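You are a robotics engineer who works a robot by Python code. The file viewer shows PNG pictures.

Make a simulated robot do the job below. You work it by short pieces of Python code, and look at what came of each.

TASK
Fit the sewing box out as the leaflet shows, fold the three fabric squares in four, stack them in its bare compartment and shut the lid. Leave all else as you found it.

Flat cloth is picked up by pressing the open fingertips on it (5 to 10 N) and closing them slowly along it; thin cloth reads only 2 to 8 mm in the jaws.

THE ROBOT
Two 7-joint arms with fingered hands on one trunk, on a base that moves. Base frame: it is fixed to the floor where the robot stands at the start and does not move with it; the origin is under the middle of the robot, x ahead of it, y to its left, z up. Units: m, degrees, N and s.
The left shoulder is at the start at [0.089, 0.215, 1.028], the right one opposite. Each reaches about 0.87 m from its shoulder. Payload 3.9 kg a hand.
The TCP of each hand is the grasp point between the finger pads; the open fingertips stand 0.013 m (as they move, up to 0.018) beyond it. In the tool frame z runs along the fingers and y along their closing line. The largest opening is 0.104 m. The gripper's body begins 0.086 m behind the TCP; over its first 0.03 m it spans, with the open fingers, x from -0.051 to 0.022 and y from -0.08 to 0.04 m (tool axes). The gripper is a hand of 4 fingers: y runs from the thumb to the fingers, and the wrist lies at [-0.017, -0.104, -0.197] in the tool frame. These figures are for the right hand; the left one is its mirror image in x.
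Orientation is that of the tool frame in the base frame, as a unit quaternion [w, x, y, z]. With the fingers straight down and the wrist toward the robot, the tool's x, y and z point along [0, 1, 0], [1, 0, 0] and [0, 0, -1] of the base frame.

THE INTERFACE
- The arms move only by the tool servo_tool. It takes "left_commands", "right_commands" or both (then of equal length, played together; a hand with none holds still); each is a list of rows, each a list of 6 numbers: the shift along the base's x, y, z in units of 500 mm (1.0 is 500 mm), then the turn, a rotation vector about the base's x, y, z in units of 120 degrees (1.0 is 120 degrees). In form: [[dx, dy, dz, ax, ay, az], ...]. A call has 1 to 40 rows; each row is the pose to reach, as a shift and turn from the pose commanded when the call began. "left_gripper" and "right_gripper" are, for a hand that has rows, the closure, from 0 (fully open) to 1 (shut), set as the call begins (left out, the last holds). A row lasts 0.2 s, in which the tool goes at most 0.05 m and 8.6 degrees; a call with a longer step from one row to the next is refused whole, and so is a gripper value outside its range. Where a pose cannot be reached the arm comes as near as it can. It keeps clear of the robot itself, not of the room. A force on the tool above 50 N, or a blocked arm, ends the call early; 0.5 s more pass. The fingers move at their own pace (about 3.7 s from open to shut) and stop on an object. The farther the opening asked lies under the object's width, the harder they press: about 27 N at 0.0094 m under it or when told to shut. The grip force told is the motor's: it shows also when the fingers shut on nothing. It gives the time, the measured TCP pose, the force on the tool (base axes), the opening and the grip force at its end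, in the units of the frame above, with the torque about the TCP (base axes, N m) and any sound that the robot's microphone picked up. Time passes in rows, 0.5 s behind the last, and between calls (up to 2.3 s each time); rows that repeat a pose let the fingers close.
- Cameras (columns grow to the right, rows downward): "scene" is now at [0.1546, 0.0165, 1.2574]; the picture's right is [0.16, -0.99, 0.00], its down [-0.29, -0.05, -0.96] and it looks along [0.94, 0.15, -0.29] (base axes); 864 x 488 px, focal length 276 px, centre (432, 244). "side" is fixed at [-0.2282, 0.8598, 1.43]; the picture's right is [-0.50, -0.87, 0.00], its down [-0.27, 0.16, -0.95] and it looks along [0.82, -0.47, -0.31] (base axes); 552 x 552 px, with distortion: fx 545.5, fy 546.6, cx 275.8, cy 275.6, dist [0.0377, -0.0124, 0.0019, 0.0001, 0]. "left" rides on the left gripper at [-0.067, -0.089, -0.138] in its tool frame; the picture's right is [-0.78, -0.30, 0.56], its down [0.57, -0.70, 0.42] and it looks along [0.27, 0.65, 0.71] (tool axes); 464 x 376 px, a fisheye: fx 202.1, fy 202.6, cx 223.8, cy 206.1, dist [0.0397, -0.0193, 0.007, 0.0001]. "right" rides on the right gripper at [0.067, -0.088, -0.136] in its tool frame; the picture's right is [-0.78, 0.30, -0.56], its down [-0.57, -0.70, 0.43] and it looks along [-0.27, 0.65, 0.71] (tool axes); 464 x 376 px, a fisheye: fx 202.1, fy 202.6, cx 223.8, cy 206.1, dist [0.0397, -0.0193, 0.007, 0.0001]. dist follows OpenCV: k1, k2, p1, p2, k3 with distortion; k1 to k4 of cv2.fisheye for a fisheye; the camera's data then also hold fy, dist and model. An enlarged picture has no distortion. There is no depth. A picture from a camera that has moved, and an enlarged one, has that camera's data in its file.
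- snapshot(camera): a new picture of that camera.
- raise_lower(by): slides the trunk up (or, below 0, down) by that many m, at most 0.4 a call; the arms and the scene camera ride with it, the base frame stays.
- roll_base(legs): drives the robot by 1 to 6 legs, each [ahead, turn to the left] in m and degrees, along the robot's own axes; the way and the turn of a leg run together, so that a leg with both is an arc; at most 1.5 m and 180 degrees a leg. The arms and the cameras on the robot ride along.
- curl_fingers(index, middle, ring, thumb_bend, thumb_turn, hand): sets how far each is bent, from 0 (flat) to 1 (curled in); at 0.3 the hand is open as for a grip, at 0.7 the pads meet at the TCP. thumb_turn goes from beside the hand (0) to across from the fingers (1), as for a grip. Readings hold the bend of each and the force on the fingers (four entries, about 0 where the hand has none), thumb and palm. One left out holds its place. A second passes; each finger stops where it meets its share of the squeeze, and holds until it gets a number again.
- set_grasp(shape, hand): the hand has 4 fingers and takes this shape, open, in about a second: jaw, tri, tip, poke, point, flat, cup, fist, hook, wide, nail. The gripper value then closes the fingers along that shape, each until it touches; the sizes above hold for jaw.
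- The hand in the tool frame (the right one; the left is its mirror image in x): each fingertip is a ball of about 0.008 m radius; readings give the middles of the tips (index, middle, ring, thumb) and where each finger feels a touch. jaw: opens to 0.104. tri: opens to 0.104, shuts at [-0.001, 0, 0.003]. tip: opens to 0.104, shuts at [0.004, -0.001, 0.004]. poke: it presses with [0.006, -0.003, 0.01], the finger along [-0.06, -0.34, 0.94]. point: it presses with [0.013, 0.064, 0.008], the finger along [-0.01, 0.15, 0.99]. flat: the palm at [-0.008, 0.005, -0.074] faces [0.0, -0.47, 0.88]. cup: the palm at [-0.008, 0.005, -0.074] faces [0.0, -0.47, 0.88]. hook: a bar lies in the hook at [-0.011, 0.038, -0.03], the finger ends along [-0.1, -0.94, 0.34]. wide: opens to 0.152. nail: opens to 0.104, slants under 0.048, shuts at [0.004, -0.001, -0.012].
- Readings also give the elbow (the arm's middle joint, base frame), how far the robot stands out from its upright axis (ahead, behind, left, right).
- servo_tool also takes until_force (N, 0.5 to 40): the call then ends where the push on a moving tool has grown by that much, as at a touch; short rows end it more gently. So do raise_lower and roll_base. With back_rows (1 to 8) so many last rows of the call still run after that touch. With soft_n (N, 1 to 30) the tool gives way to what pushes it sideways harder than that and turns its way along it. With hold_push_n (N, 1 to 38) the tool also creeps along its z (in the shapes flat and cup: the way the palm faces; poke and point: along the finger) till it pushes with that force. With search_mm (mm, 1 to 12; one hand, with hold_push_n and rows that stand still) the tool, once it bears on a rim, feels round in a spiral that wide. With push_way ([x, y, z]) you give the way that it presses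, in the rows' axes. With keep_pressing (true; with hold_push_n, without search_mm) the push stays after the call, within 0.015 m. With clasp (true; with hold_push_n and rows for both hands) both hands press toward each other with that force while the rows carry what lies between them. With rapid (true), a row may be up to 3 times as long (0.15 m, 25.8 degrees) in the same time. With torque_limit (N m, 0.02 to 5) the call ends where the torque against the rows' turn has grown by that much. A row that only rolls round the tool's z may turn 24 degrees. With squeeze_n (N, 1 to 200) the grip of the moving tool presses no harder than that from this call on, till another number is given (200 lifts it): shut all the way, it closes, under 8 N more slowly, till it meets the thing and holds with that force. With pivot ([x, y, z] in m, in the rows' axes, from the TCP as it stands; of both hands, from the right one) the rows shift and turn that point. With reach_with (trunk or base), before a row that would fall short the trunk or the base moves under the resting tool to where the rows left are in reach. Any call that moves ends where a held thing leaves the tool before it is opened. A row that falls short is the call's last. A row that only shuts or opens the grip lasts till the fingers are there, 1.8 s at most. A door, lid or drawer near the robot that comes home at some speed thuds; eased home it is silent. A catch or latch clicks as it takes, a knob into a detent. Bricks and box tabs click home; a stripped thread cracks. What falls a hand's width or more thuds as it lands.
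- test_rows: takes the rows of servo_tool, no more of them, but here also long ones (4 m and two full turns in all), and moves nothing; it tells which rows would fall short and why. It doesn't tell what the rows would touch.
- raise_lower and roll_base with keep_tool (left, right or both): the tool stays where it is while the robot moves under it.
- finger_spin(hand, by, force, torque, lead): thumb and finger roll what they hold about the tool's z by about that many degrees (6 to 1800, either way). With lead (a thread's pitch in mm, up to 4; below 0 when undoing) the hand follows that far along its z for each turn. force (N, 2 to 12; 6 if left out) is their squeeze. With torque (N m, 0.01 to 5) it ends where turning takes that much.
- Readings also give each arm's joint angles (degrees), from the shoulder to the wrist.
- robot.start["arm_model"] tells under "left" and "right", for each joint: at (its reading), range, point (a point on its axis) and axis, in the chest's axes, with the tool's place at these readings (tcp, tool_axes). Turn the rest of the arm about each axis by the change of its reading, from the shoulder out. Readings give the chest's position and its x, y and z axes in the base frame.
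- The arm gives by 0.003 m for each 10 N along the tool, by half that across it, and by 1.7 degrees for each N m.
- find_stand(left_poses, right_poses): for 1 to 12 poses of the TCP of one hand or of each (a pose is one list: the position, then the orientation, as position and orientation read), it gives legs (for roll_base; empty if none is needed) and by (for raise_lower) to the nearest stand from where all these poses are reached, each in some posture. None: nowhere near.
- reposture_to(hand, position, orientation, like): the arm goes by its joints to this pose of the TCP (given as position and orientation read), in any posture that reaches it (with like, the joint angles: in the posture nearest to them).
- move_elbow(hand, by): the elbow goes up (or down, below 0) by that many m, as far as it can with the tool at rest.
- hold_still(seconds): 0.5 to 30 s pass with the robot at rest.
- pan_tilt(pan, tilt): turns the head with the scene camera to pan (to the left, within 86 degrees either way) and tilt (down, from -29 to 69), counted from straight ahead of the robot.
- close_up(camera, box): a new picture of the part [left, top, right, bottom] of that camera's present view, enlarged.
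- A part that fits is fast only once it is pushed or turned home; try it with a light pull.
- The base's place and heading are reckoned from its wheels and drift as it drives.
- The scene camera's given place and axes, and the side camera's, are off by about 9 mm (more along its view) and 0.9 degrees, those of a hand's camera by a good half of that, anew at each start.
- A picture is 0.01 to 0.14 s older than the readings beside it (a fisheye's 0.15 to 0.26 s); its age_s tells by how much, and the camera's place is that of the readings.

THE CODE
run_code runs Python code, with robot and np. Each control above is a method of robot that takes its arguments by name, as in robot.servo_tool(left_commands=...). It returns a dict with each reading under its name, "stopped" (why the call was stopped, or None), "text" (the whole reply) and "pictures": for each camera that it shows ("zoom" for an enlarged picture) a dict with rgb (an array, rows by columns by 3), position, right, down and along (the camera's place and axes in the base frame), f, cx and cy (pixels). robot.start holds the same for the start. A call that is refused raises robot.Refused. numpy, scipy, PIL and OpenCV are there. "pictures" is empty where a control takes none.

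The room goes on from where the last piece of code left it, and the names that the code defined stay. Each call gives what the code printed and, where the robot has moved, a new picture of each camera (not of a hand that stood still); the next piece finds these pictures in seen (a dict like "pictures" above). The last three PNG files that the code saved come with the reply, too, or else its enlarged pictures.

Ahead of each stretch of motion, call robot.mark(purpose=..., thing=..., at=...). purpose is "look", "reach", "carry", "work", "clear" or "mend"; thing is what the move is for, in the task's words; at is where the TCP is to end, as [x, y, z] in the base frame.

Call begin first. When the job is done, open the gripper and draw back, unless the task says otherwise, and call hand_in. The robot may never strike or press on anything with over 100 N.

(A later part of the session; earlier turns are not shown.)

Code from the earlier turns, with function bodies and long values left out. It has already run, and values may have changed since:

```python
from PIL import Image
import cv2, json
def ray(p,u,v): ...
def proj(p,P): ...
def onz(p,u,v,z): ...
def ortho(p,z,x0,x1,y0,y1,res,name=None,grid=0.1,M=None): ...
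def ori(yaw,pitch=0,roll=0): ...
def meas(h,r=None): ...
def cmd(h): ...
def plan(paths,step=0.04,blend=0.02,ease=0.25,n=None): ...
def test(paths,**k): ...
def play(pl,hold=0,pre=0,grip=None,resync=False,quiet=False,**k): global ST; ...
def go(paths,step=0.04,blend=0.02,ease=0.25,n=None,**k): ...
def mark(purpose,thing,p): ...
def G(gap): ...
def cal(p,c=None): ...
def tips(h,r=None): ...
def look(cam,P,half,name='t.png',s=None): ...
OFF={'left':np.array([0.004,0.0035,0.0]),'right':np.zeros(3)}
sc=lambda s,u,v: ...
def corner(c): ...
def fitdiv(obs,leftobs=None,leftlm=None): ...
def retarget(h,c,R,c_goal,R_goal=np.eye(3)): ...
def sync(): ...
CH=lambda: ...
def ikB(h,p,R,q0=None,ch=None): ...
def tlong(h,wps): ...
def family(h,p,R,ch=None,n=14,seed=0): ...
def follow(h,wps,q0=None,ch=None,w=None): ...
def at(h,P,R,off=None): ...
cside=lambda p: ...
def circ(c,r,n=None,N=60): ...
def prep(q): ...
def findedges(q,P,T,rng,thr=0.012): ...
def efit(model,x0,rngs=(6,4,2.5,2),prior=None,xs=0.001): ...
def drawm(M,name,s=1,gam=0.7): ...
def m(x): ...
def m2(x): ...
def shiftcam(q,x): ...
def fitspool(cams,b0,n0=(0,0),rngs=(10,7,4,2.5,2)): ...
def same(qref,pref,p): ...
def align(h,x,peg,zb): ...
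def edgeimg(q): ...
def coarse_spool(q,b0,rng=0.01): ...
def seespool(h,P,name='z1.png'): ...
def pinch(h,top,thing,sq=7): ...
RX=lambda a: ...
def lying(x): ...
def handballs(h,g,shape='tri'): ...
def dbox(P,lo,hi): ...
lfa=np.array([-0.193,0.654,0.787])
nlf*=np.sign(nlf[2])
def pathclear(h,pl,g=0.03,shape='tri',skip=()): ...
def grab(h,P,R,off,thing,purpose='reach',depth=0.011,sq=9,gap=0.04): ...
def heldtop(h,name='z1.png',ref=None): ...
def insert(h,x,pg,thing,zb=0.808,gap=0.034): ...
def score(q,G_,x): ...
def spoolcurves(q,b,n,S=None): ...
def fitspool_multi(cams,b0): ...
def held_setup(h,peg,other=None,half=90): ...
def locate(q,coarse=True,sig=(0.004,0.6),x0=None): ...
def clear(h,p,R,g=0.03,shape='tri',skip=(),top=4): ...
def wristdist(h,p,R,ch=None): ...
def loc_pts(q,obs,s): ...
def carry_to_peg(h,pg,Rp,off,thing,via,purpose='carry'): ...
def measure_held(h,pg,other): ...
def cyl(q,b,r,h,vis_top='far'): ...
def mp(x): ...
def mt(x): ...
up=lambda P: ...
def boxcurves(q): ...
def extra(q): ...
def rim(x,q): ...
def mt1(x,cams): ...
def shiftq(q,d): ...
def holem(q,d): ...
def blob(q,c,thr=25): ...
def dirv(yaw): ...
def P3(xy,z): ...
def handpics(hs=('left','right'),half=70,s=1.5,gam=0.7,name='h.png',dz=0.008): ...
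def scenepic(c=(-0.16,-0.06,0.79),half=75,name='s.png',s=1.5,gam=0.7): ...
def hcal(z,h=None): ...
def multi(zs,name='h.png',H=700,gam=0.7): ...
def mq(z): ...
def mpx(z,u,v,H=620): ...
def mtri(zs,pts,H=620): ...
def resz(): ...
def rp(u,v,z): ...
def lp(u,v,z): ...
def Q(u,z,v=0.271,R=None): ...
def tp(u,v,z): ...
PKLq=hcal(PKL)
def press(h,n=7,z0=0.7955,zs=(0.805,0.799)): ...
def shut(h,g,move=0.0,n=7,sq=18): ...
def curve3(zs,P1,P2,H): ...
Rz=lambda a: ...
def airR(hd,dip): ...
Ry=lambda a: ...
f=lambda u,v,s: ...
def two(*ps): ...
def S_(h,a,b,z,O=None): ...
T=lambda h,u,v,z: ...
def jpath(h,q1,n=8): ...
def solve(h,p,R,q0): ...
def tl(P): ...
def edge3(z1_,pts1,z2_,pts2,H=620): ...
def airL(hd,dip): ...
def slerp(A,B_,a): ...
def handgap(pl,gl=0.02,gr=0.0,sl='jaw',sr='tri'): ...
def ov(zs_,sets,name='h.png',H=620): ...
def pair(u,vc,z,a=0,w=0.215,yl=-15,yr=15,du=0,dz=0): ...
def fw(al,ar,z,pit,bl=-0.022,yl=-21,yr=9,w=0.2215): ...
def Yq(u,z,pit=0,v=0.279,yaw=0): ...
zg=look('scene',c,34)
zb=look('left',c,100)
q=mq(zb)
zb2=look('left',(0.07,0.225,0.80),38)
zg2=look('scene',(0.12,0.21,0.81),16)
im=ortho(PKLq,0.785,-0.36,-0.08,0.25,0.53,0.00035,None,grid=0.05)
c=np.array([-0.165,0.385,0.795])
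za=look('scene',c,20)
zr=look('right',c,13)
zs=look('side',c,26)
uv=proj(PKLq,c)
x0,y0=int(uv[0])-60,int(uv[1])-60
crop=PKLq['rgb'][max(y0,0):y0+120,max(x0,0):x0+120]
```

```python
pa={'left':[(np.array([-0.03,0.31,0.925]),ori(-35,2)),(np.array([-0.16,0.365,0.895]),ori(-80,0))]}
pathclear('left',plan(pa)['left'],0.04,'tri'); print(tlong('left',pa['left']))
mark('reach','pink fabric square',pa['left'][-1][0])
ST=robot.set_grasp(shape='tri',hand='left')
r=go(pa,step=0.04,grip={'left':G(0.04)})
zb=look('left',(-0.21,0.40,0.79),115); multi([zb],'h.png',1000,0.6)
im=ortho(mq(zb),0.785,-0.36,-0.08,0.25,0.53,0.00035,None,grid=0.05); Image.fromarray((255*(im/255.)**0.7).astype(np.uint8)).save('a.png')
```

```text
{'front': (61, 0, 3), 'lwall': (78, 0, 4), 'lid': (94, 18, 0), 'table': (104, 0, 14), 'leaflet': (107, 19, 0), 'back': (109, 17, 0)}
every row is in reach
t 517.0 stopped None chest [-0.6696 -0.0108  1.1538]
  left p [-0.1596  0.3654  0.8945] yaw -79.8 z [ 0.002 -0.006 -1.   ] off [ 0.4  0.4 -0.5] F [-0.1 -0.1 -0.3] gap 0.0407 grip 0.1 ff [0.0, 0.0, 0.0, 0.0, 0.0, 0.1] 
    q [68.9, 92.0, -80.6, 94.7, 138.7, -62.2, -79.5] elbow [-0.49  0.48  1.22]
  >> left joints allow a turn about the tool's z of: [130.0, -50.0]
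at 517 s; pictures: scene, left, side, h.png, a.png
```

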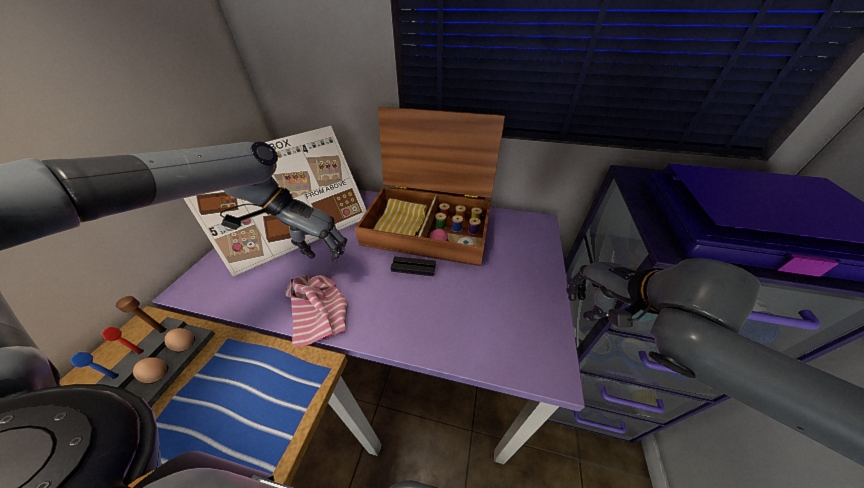

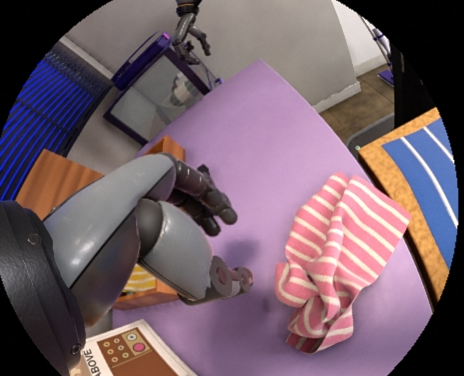

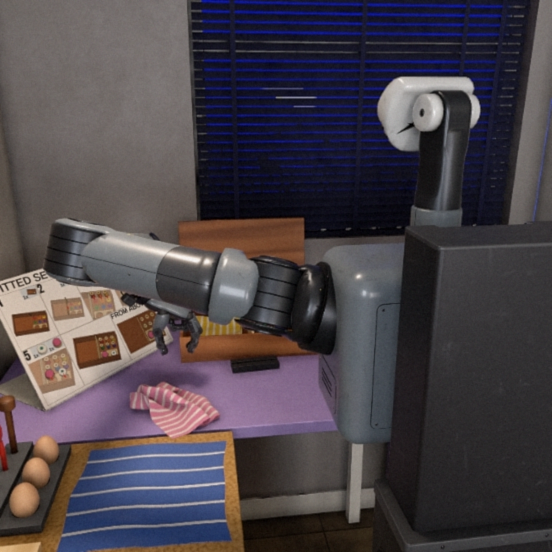

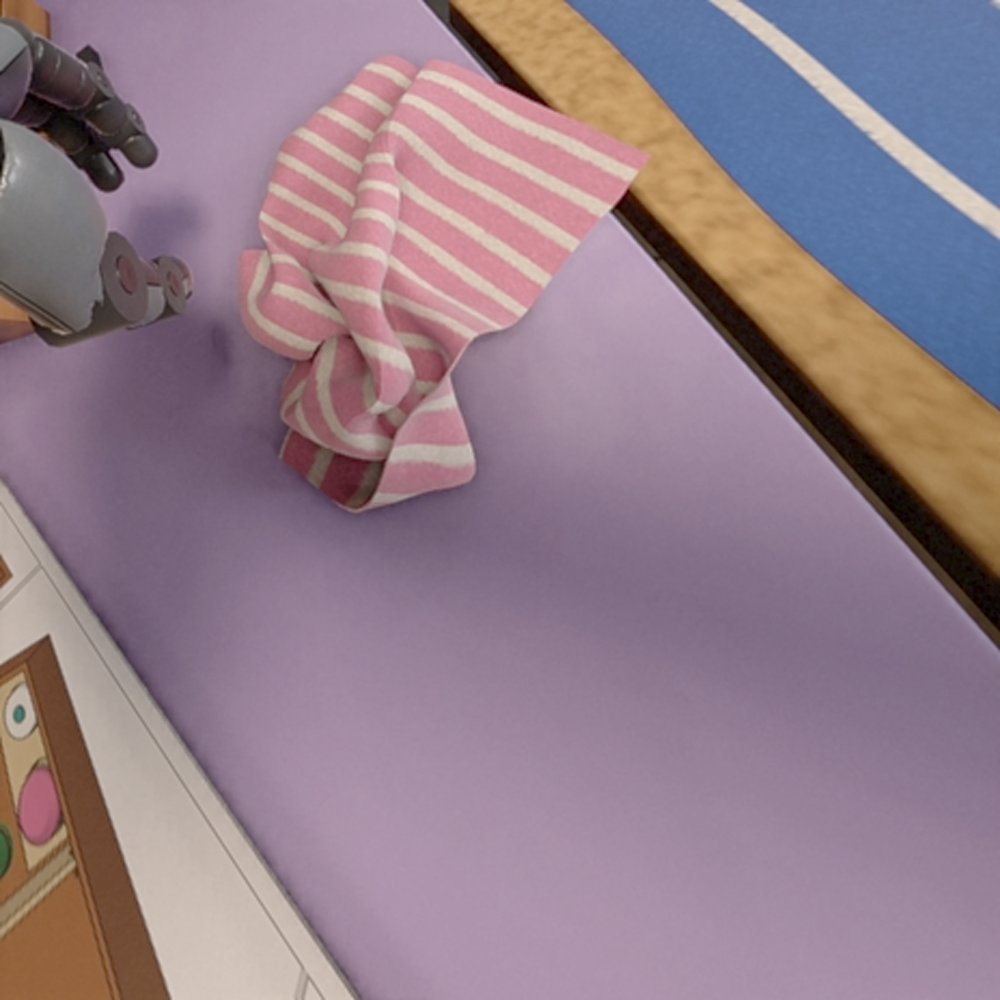

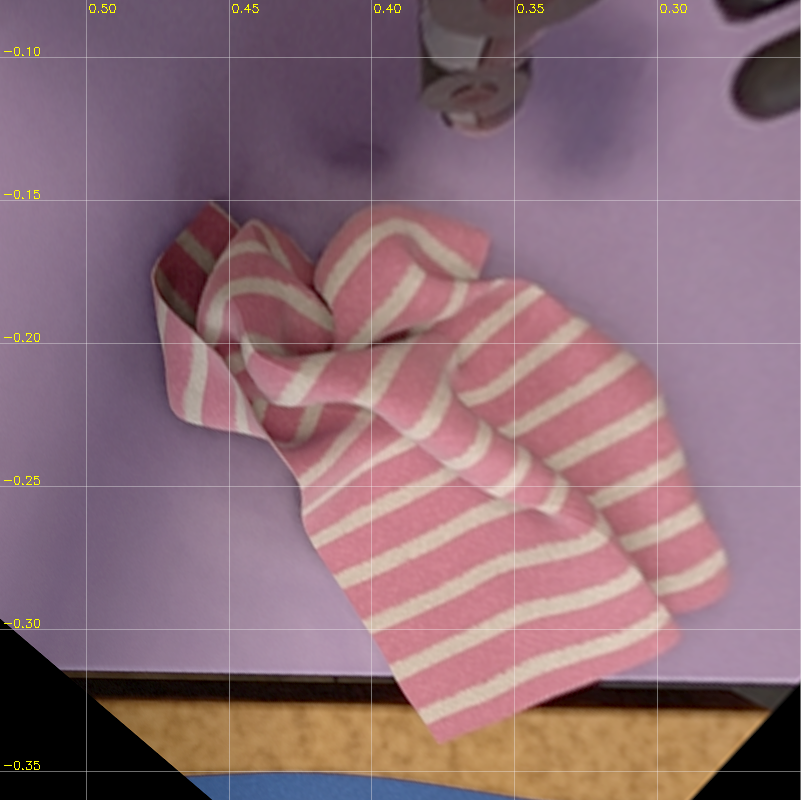

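```python
c=np.array([-0.195,0.455,0.795])
za=look('scene',c,17); zb=look('left',c,40); zs=look('side',c,24); multi([za,zb,zs],'h.png',620,0.55)
```

```text
at 517 s; pictures: h.png
```

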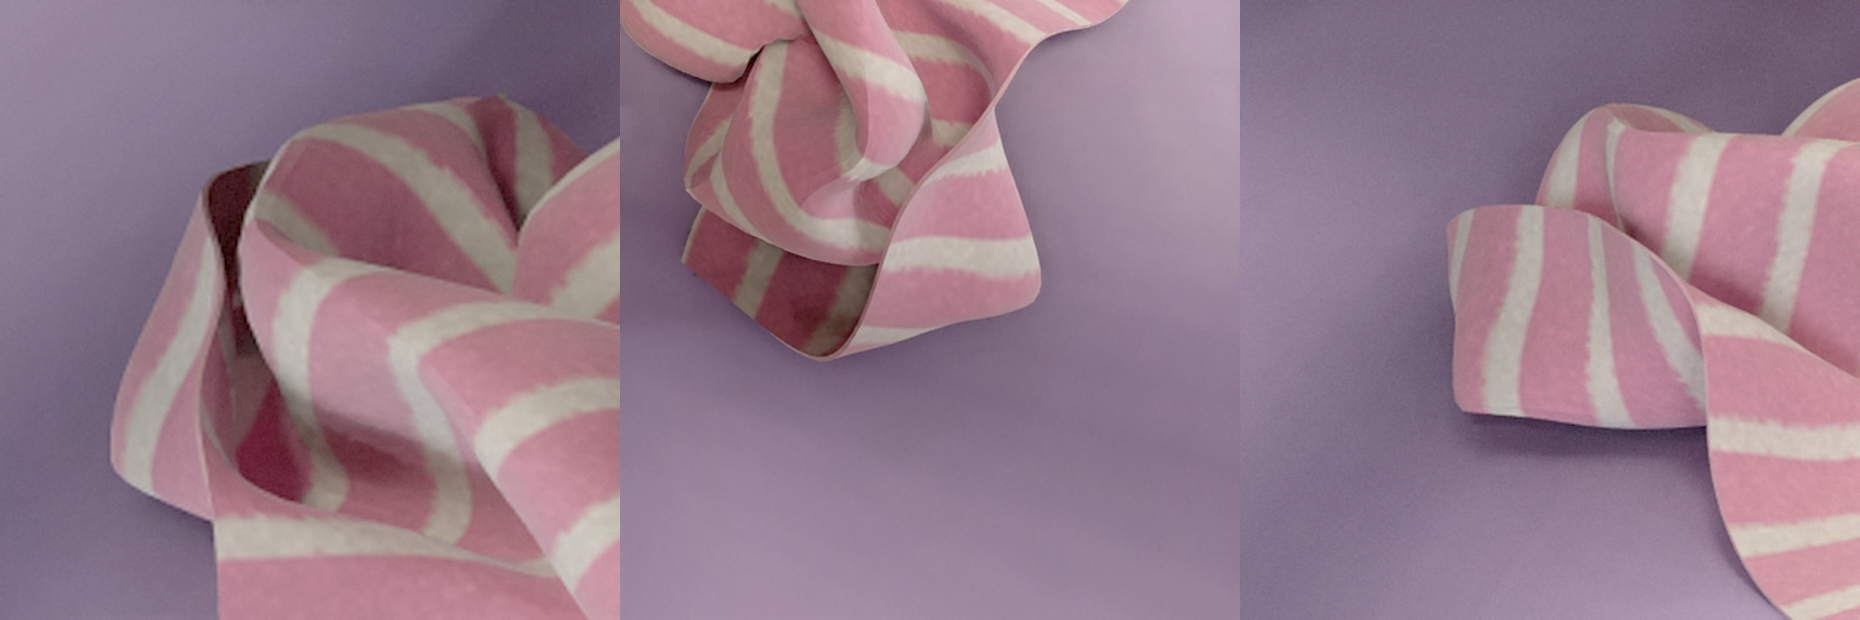

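```python
for n,pts in dict(v1=[(205,185),(825,358),(1448,228)],s2=[None,(862,325),(1465,210)],s3=[None,(886,255),(1531,206)],s4=[None,(922,180),(1597,218)],s5=[None,(965,143),(1645,248)],foot=[(113,465),(1040,295),(1458,408)],heap=[(258,222),(865,175),(1612,122)],heap2=[(265,175),(880,262),None]).items():
    print(n,*mtri([za,zb,zs],pts))
uv=proj(PKLq,np.array([-0.148,0.456,0.785])); print(uv)
x0,y0=int(uv[0])-45,int(uv[1])-45; crop=PKLq['rgb'][y0:y0+90,x0:x0+90]; print(x0,y0)
Image.fromarray(cv2.resize((255*(crop/255.)**0.6).astype(np.uint8),None,fx=8,fy=8,interpolation=cv2.INTER_CUBIC)).save('a.png')
o,d=ray(mq(zb),*mpx(zb,683,260))
for z in (0.78,0.79,0.80,0.81,0.82): P=o+d*(z-o[2])/d[2]; print(P.round(3),((proj(PKLq,P)-[x0,y0]+.5)*8).round(0),(proj(mq(za),P)*620/488-[(864-488)/2*620/488,0]).round(0))
```

```text
v1 [-0.1822  0.4763  0.8012] [1.3 2.2 1.2]
s2 [-0.193   0.4704  0.8096] [2.1 2.1]
s3 [-0.2036  0.4586  0.8156] [1.3 1.3]
s4 [-0.2163  0.4468  0.8195] [0.6 0.6]
s5 [-0.2264  0.44    0.8188] [1.5 1.5]
foot [-0.224   0.47    0.7901] [1.8 1.7 1.8]
heap [-0.2066  0.4435  0.8314] [2.  1.5 1.5]
heap2 [-0.1985  0.4543  0.824 ] [5.7 5.7]
[451.9296 338.5725]
406 293
[-0.149  0.457  0.78 ] [340. 344.] [510. 132.]
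[-0.153  0.456  0.79 ] [419. 320.] [480. 107.]
[-0.156  0.455  0.8  ] [511. 291.] [450.  82.]
[-0.16   0.455  0.81 ] [621. 256.] [418.  56.]
[-0.163  0.454  0.82 ] [756. 213.] [386.  29.]
at 517 s; pictures: a.png
```

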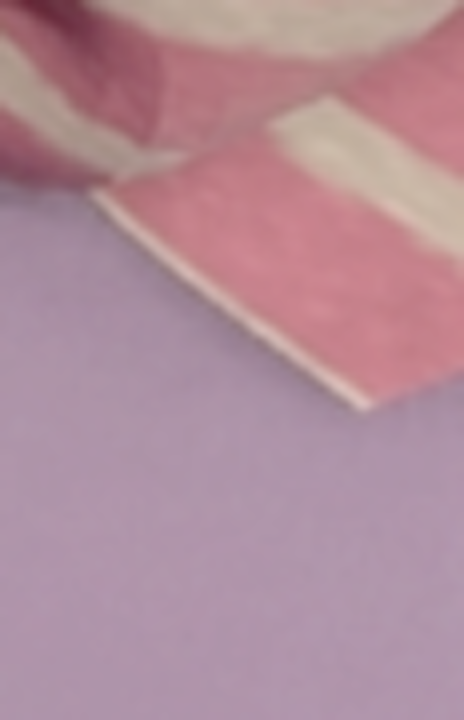

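```python
q=mq(zb)
for px in [(700,205),(760,237),(820,258),(880,264)]: print([onz(q,*mpx(zb,*px),z).round(3) for z in (0.795,0.81,0.82)])
Rp=ori(-85,18); g=0.026
fing=np.array([-0.177,0.4635,0.797])   # middle between the two finger tips, true
tcp=fing-Rp@np.array([0.002,g/2+0.0085,0.007]); print('tcp',tcp,'thumb',tcp+Rp@np.array([0,-g/2-0.0085,0.006]))
C,rad=handballs('left',g,'tri'); Pb=tcp+C@Rp.T
print('lowest',np.sort(Pb[:,2]-rad)[:3]); pathclear('left',[(tcp,Rp),(tcp+[0,0,0.05],Rp)],g,'tri')
follow('left',[(tcp+[0,0.003,0.06],Rp),(tcp,Rp)]); print(tlong('left',[(tcp+[0,0.003,0.06],Rp),(tcp,Rp)]))
w=tcp+Rp@[0.017,-0.104,-0.197]; print('wrist',w,'to leaflet',(w-lfa)@nlf)
ov([za,zb,zs],[([tcp+Rp@np.array(t) for t in [(-0.007,g/2+0.0085,0.007),(0.011,g/2+0.0085,0.007),(0,-g/2-0.0085,0.006)]],(0,255,0))])
```

```text
[array([-0.163,  0.446,  0.795]), array([-0.167,  0.445,  0.81 ]), array([-0.171,  0.445,  0.82 ])]
[array([-0.175,  0.453,  0.795]), array([-0.179,  0.452,  0.81 ]), array([-0.181,  0.452,  0.82 ])]
[array([-0.186,  0.458,  0.795]), array([-0.19 ,  0.457,  0.81 ]), array([-0.192,  0.456,  0.82 ])]
[array([-0.198,  0.461,  0.795]), array([-0.201,  0.459,  0.81 ]), array([-0.202,  0.458,  0.82 ])]
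tcp [-0.181   0.4859  0.797 ] thumb [-0.1826  0.5044  0.7847]
lowest [0.7787 0.7888 0.7921]
{'table': (0, 0, 0), 'leaflet': (6, 11, 0), 'wood': (112, 12, 0), 'front': (163, 19, 0), 'lwall': (163, 19, 0)}
    [-0.16  0.38  0.89] [ 68.  92. -80.  92. 141. -64. -83.] 0.0 elbow [-0.49  0.48  1.21]
    [-0.18  0.47  0.86] [  57.   81.  -75.   56.  156.  -88. -110.] 0.0 elbow [-0.46  0.47  1.16]
    [-0.18  0.49  0.8 ] [  52.   65.  -72.   31.  153.  -97. -119.] 0.0 elbow [-0.42  0.44  1.1 ]
every row is in reach
wrist [-0.178   0.6465  0.9522] to leaflet 0.06381691081466954
at 517 s; pictures: scene, side, h.png
```

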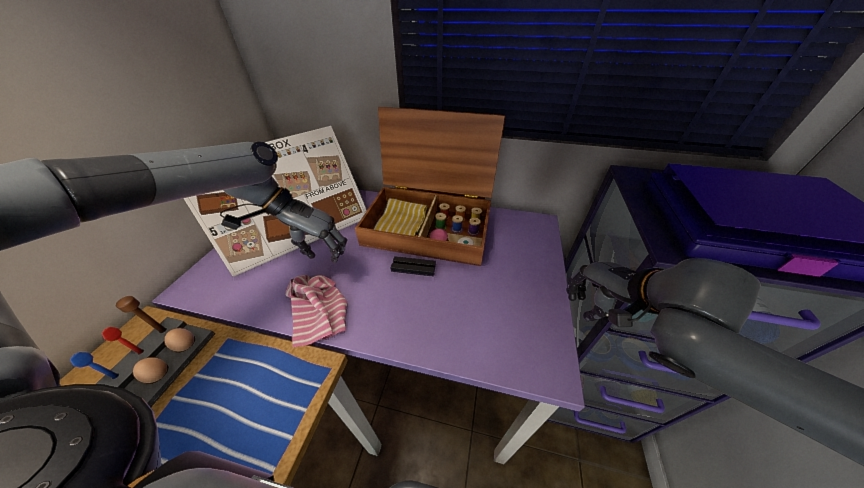

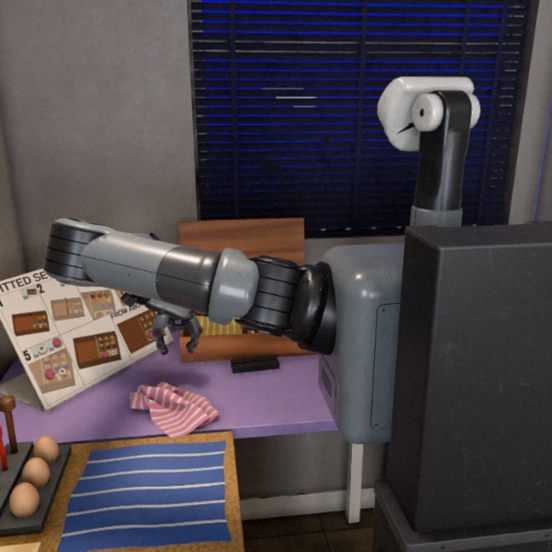

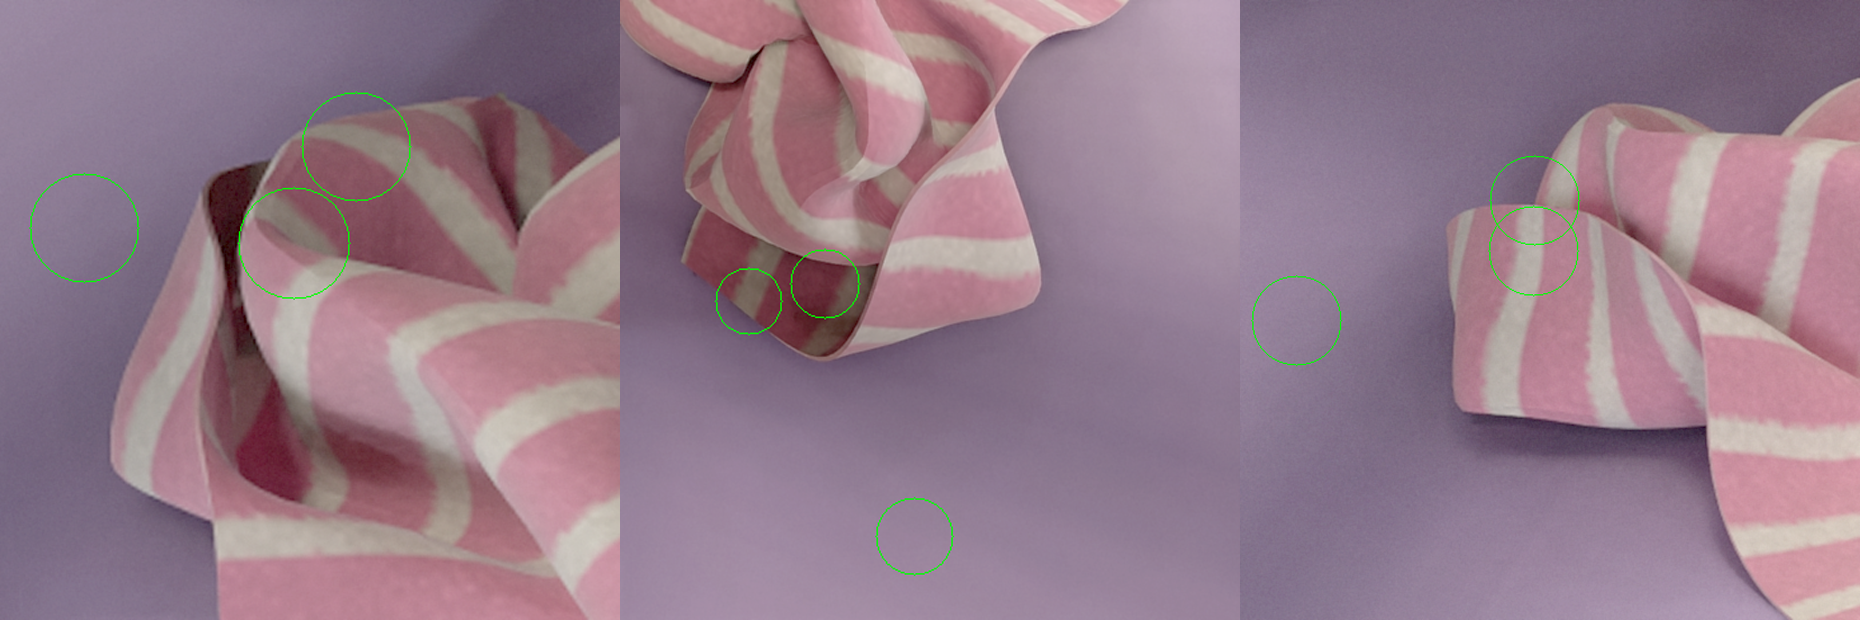

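```python
g=0.015
for yw,pt in [(-80,13),(-75,14),(-72,16)]:
    Rp=ori(yw,pt); fing=np.array([-0.176,0.4635,0.797]); tcp=fing-Rp@np.array([0.002,g/2+0.0085,0.007])
    w=tcp+Rp@[0.017,-0.104,-0.197]; print(yw,pt,'tcp',tcp,'thumb',tcp+Rp@np.array([0,-g/2-0.0085,0.006]),round((w-lfa)@nlf,3),round(wristdist('left',tcp,Rp),3)); pathclear('left',[(tcp,Rp)],g,'tri')
Rp=ori(-77,13); tcp=fing-Rp@np.array([0.002,g/2+0.0085,0.007]); tg=tcp-OFF['left']
pa={'left':[(tg+[0,-0.02,0.075],ori(-78,8)),(tg+[0,0,0.045],Rp)]}
mark('reach','pink fabric square',tg)
r=go(pa,step=0.025,grip={'left':G(g)},hold=1)
c=np.array([-0.185,0.468,0.815])
za=look('scene',c,20); zb=look('left',c,48); zs=look('side',c,28)
t0=(tips('left')+OFF['left'])[[0,1,3]]+Rp[:,2]*0.003
ov([za,zb,zs],[(t0,(0,255,0)),(t0-[0,0,0.045],(255,255,0))])
```

```text
-80 13 tcp [-0.181   0.4801  0.8002] thumb [-0.1834  0.4941  0.7908] 0.091 0.616
{'table': (6, 0, 0), 'leaflet': (33, 11, 0), 'wood': (122, 12, 0), 'front': (158, 19, 0), 'lwall': (158, 19, 0)}
-75 14 tcp [-0.1824  0.4796  0.7999] thumb [-0.186   0.4932  0.7902] 0.098 0.609
{'table': (6, 0, 0), 'leaflet': (40, 11, 0), 'wood': (116, 12, 0), 'front': (160, 19, 0), 'lwall': (160, 19, 0)}
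-72 16 tcp [-0.1833  0.4793  0.7993] thumb [-0.1875  0.4924  0.7891] 0.1 0.607
{'table': (4, 0, 0), 'leaflet': (42, 11, 0), 'wood': (109, 12, 0), 'front': (162, 19, 0), 'lwall': (162, 19, 0)}
t 518.9 stopped None chest [-0.6693 -0.0109  1.1527]
  left p [-0.1843  0.4757  0.847 ] yaw -77.1 z [ 0.055 -0.216 -0.975] off [ 0.5 -0.1 -0.7] F [ 0.1 -0.3 -0.2] gap 0.015 grip 0.0 ff [0.0, 0.0, 0.0, 0.1, 0.1, 0.0] 
    q [54.5, 86.5, -76.6, 64.0, 157.6, -77.7, -106.7] elbow [-0.48  0.48  1.17]
  >> left joints allow a turn about the tool's z of: [90.0, -60.0]
at 519 s; pictures: scene, left, side, h.png
```

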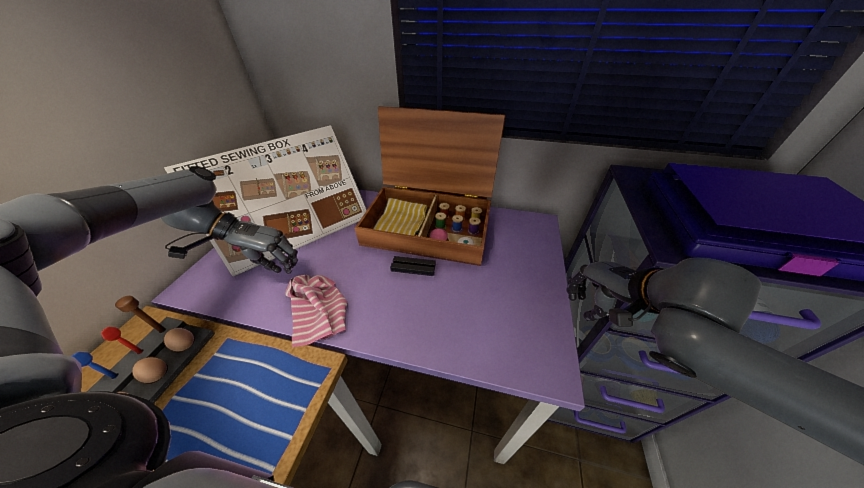

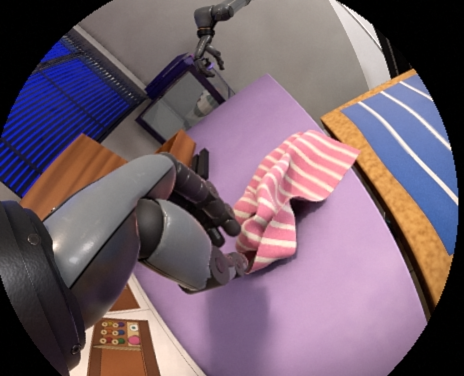

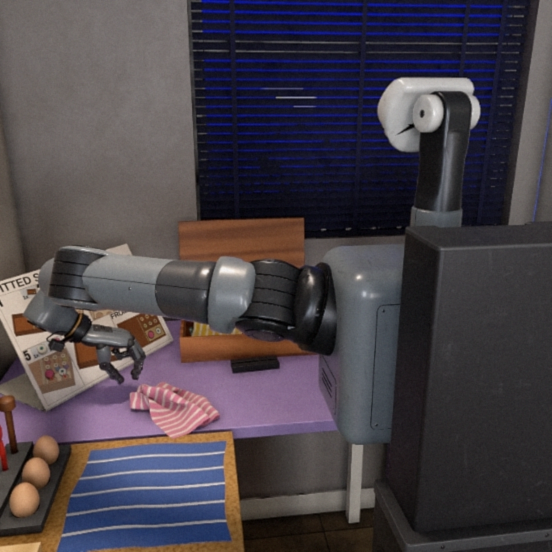

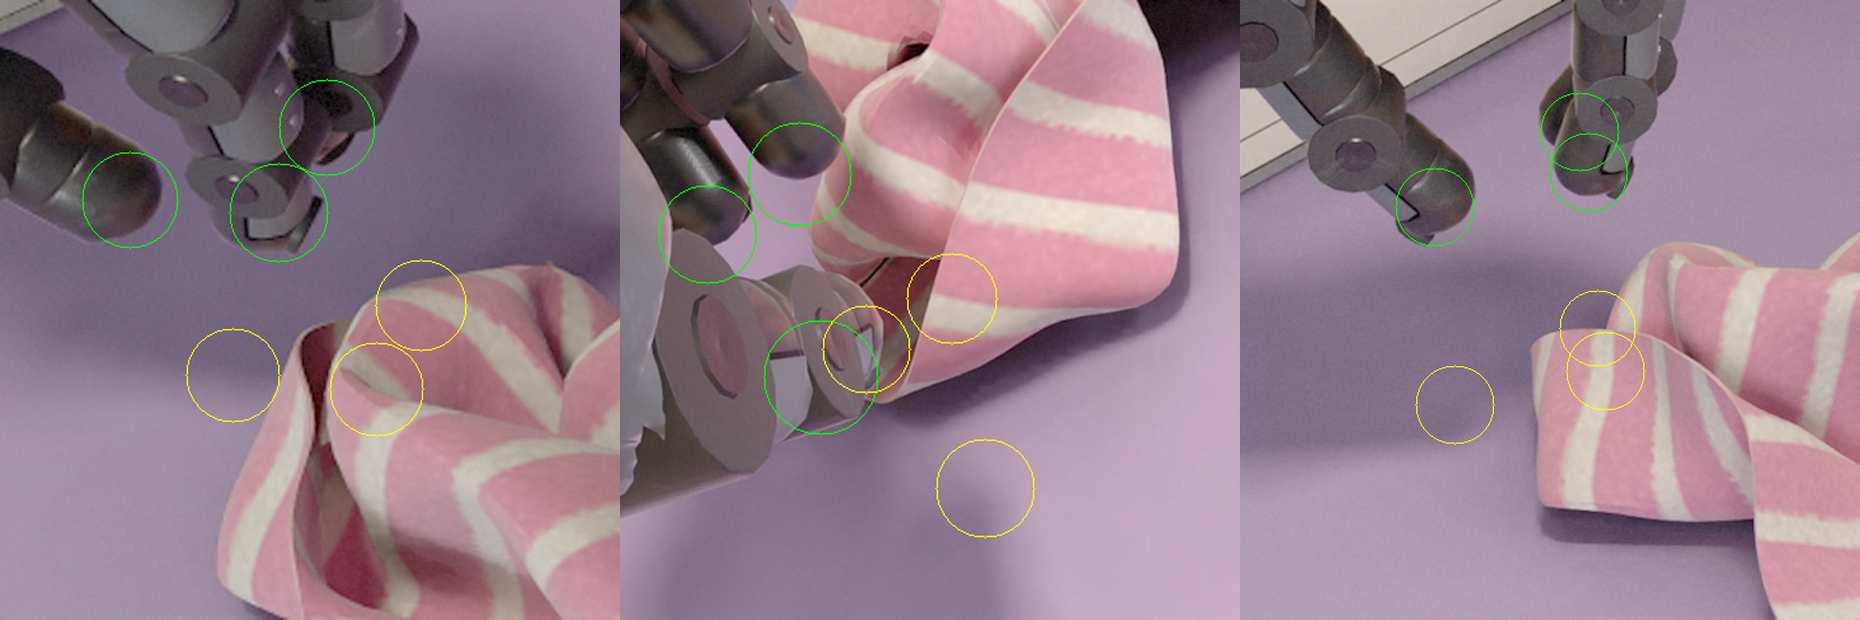

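```python
r=go({'left':[(tg+[0,0,-0.002],Rp)]},step=0.011,hold=1)
c=np.array([-0.185,0.472,0.803])
za=look('scene',c,16); zb=look('left',c,42); zs=look('side',c,22); multi([za,zb,zs],'h.png',620,0.55)
```

```text
t 520.4 stopped None chest [-0.6694 -0.0106  1.1535]
  left p [-0.1847  0.4755  0.7998] yaw -77.0 z [ 0.052 -0.219 -0.974] off [ 0.1 -0.3 -0.9] F [ 0.  -0.1 -0.1] gap 0.0152 grip 0.0 ff [0.1, 0.0, 0.1, 0.0, 0.0, 0.0] 
    q [44.1, 79.9, -65.1, 58.6, 151.6, -77.8, -108.0] elbow [-0.48  0.48  1.13]
  >> left joints allow a turn about the tool's z of: [90.0, -70.0]
at 520 s; pictures: scene, left, side, h.png
```

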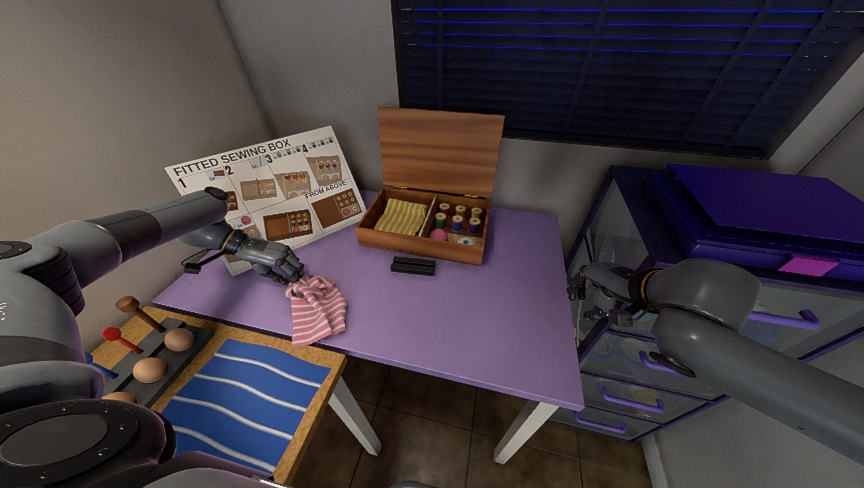

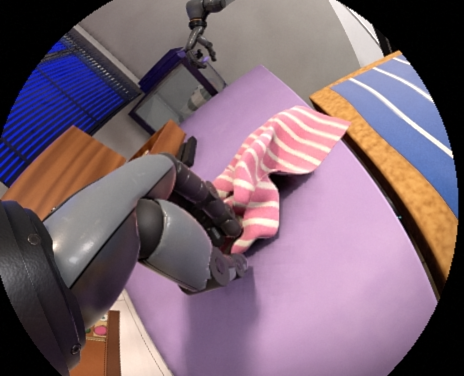

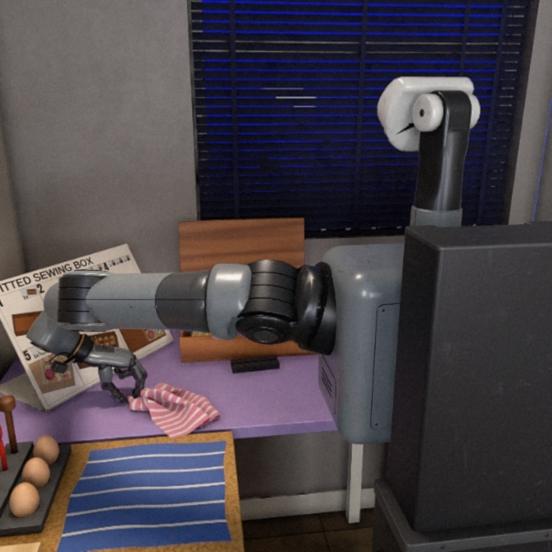

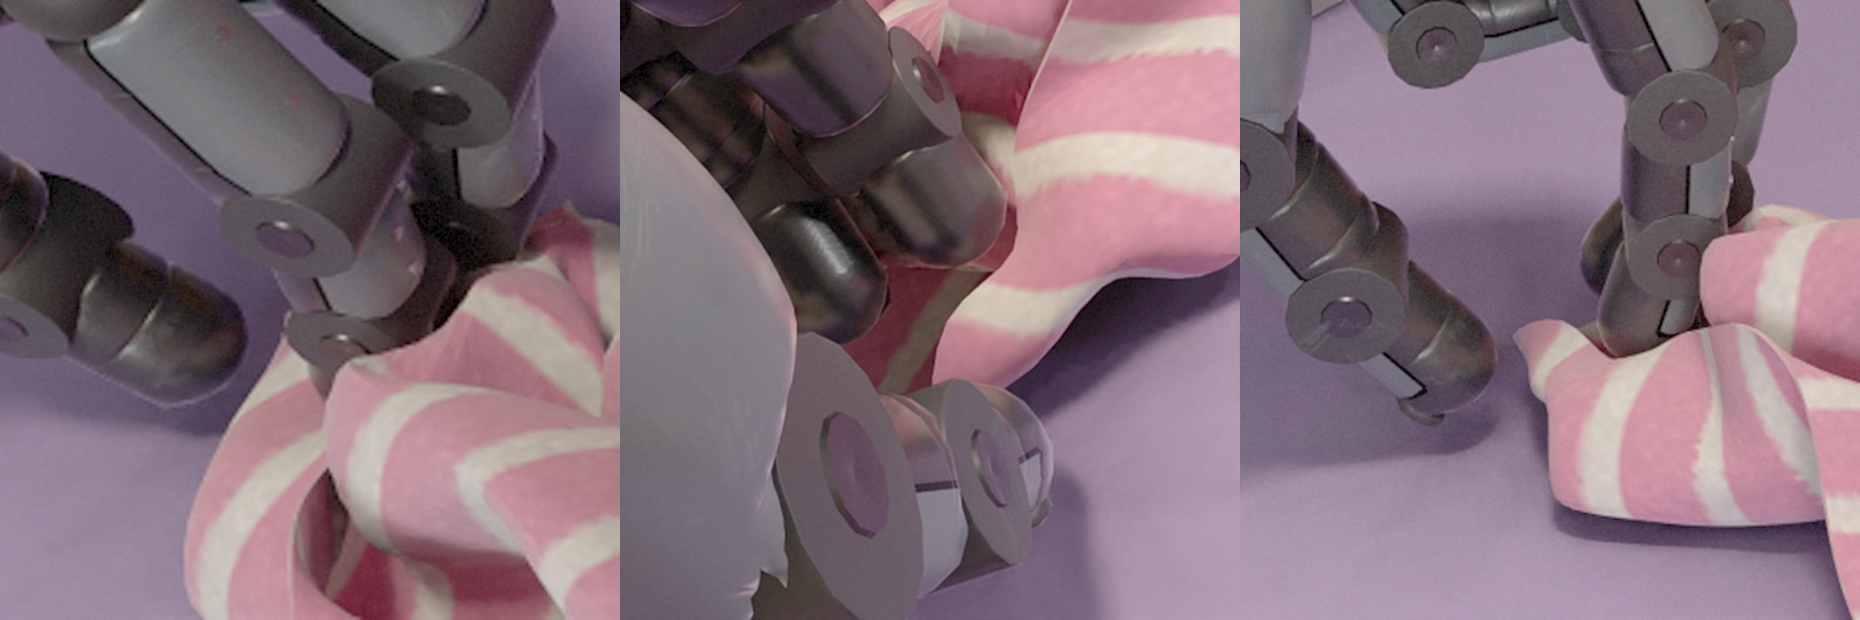

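```python
p,R=cmd('left'); y=R[:,1]*[1,1,0]
mark('reach','pink fabric square',p+0.007*y)
r=play({'left':[(p+0.0015*y+[0,0,-0.003],R),(p+0.004*y+[0,0,-0.004],R),(p+0.0065*y+[0,0,-0.005],R),(p+0.007*y+[0,0,-0.005],R),(p+0.007*y+[0,0,-0.005],R),(p+0.007*y+[0,0,-0.005],R)]},grip={'left':1},squeeze_n=18)
zb0=look('left',meas('left')[0],42); zs0=look('side',meas('left')[0],22); multi([zb0,zs0],'g.png',620,0.55)
p,R=cmd('left')
mark('carry','pink fabric square',p+[0.005,-0.015,0.07])
r=go({'left':[(p+[0.005,-0.015,0.07],R)]},step=0.018,hold=1)
c=meas('left')[0]+[0,0,-0.02]
za=look('scene',c,30); zb=look('left',c,70); zs=look('side',c,40); multi([za,zb,zs],'h.png',620,0.55)
```

```text
t 522.1 stopped None chest [-0.67   -0.0112  1.1525]
  left p [-0.1826  0.4677  0.7959] yaw -77.1 z [ 0.055 -0.222 -0.973] off [ 0.7 -1.4  0.2] F [  0.5 -11.6  -0.2] gap 0.0 grip 17.7 ff [0.0, 0.0, 0.0, 0.1, 0.0, 0.1] 
    q [40.8, 79.2, -59.7, 60.0, 148.7, -77.3, -106.2] elbow [-0.48  0.48  1.12]
  >> left_mean force: [-0.03, 0.63, 1.55]
  >> right_mean force: [-0.03, 0.36, 0.34]
  >> left joints allow a turn about the tool's z of: [90.0, -70.0]
t 524.0 stopped None chest [-0.6695 -0.0108  1.1524]
  left p [-0.1785  0.4539  0.8651] yaw -77.0 z [ 0.051 -0.215 -0.975] off [-0.3 -0.2 -0.6] F [-0.2 -0.1 -0.3] gap 0.0 grip 18.4 ff [0.0, 0.0, 0.0, 0.1, 0.0, 0.0] 
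    q [42.6, 87.9, -56.8, 71.7, 149.4, -76.6, -98.2] elbow [-0.5   0.49  1.16]
  >> left joints allow a turn about the tool's z of: [100.0, -60.0]
at 524 s; pictures: scene, left, side, g.png, h.png
```

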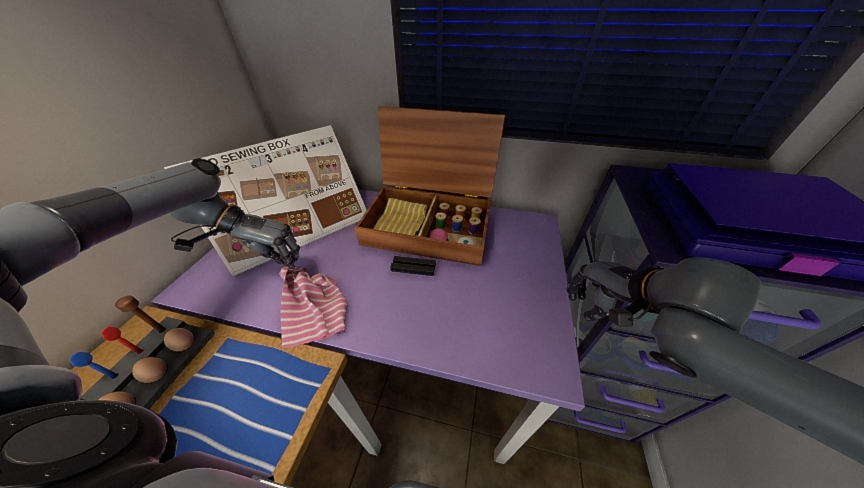

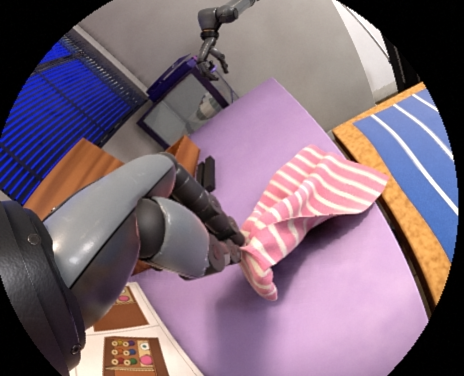

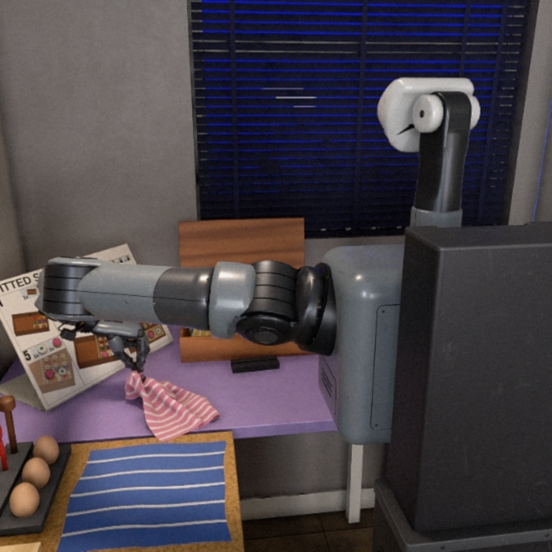

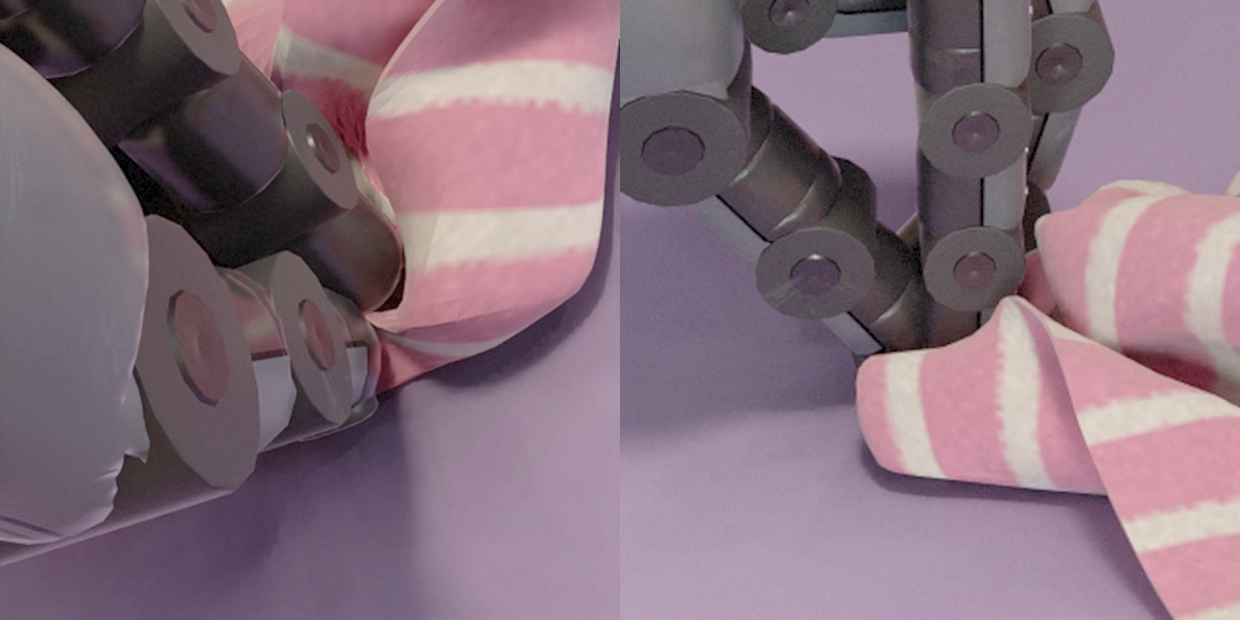

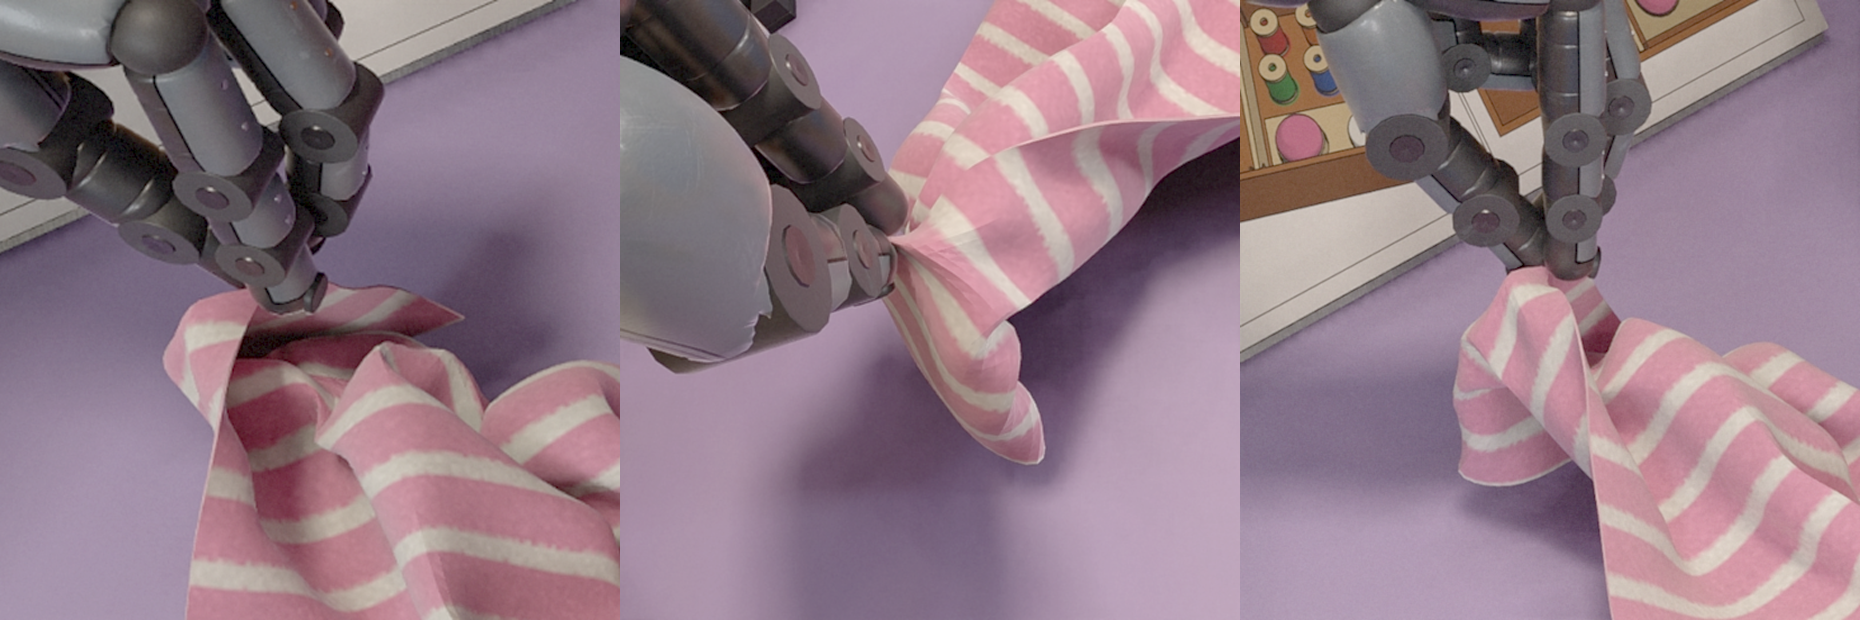

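```python
Rr1=slerp(ori(80,22),airR(60,20),0.3)
pa={'left':[(np.array([-0.17,0.40,0.98]),ori(-82,8)),(np.array([-0.16,0.26,1.10]),ori(-100,4)),(np.array([-0.145,0.05,1.145]),ori(-120,4))],
    'right':[(np.array([-0.16,-0.20,0.93]),ori(25,8)),(np.array([-0.14,-0.19,0.98]),slerp(ori(25,8),Rr1,0.5)),(np.array([-0.115,-0.165,1.02]),Rr1)]}
for h in pa: pathclear(h,plan(pa)[h],0.02,'tri')
t_=test(pa,step=0.03)
if t_['text'].startswith('every'):
    mark('carry','pink fabric square',pa['left'][-1][0])
    r=go(pa,step=0.03,ease=0.35,hold=3)
```

```text
{'table': (78, 0, 0), 'leaflet': (86, 11, 0), 'front': (150, 19, 0), 'lwall': (150, 19, 0), 'wood': (156, 0, 0), 'holder': (248, 16, 5)}
{'drawers': (81, 10, 16), 'table': (112, 0, 0), 'front': (230, 15, 0), 'rwall': (230, 15, 0), 'leaflet': (622, 13, 15)}
23 rows: every row is in reach
left fingertips at the last pose, as now bent (base frame): [[0.743, 0.2, 1.14], [0.758, 0.188, 1.142], [0.777, 0.179, 1.208], [0.756, 0.2, 1.141]]
right fingertips at the last pose, as now bent (base frame): [[0.711, 0.003, 1.031], [0.722, -0.013, 1.024], [0.694, -0.069, 1.048], [0.682, -0.019, 1.006]]
t 529.9 stopped None chest [-0.6694 -0.011   1.1522]
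  left p [-0.1447  0.0498  1.1447] yaw -119.6 z [-0.036 -0.06  -0.998] off [ 0.3 -0.2 -0.3] F [ 0.   0.  -0.3] gap 0.0 grip 18.5 ff [0.1, 0.0, 0.1, 0.0, 0.0, 0.0] 
    q [88.3, 52.5, -51.3, 83.8, 134.2, -94.9, -58.2] elbow [-0.34  0.35  1.23]
  right p [-0.1151 -0.1656  1.0198] yaw 44.5 z [ 0.048  0.619 -0.784] off [-0.1 -0.6 -0.2] F [-0.7  0.8  0.9] gap 0.0253 grip 0.1 ff [0.0, 0.0, 0.0, 0.0, 0.0, 0.0] 
    q [21.4, 73.5, -13.6, 115.1, 122.5, -42.0, -22.4] elbow [-0.5  -0.5   1.09]
  >> left_mean force: [-0.09, 0.0, -0.36]
  >> right_mean force: [-0.49, 1.17, 1.02]
  >> left joints allow a turn about the tool's z of: [40.0, -250.0]
  >> right joints allow a turn about the tool's z of: [20.0, -170.0]
at 530 s; pictures: scene, right, left, side
```

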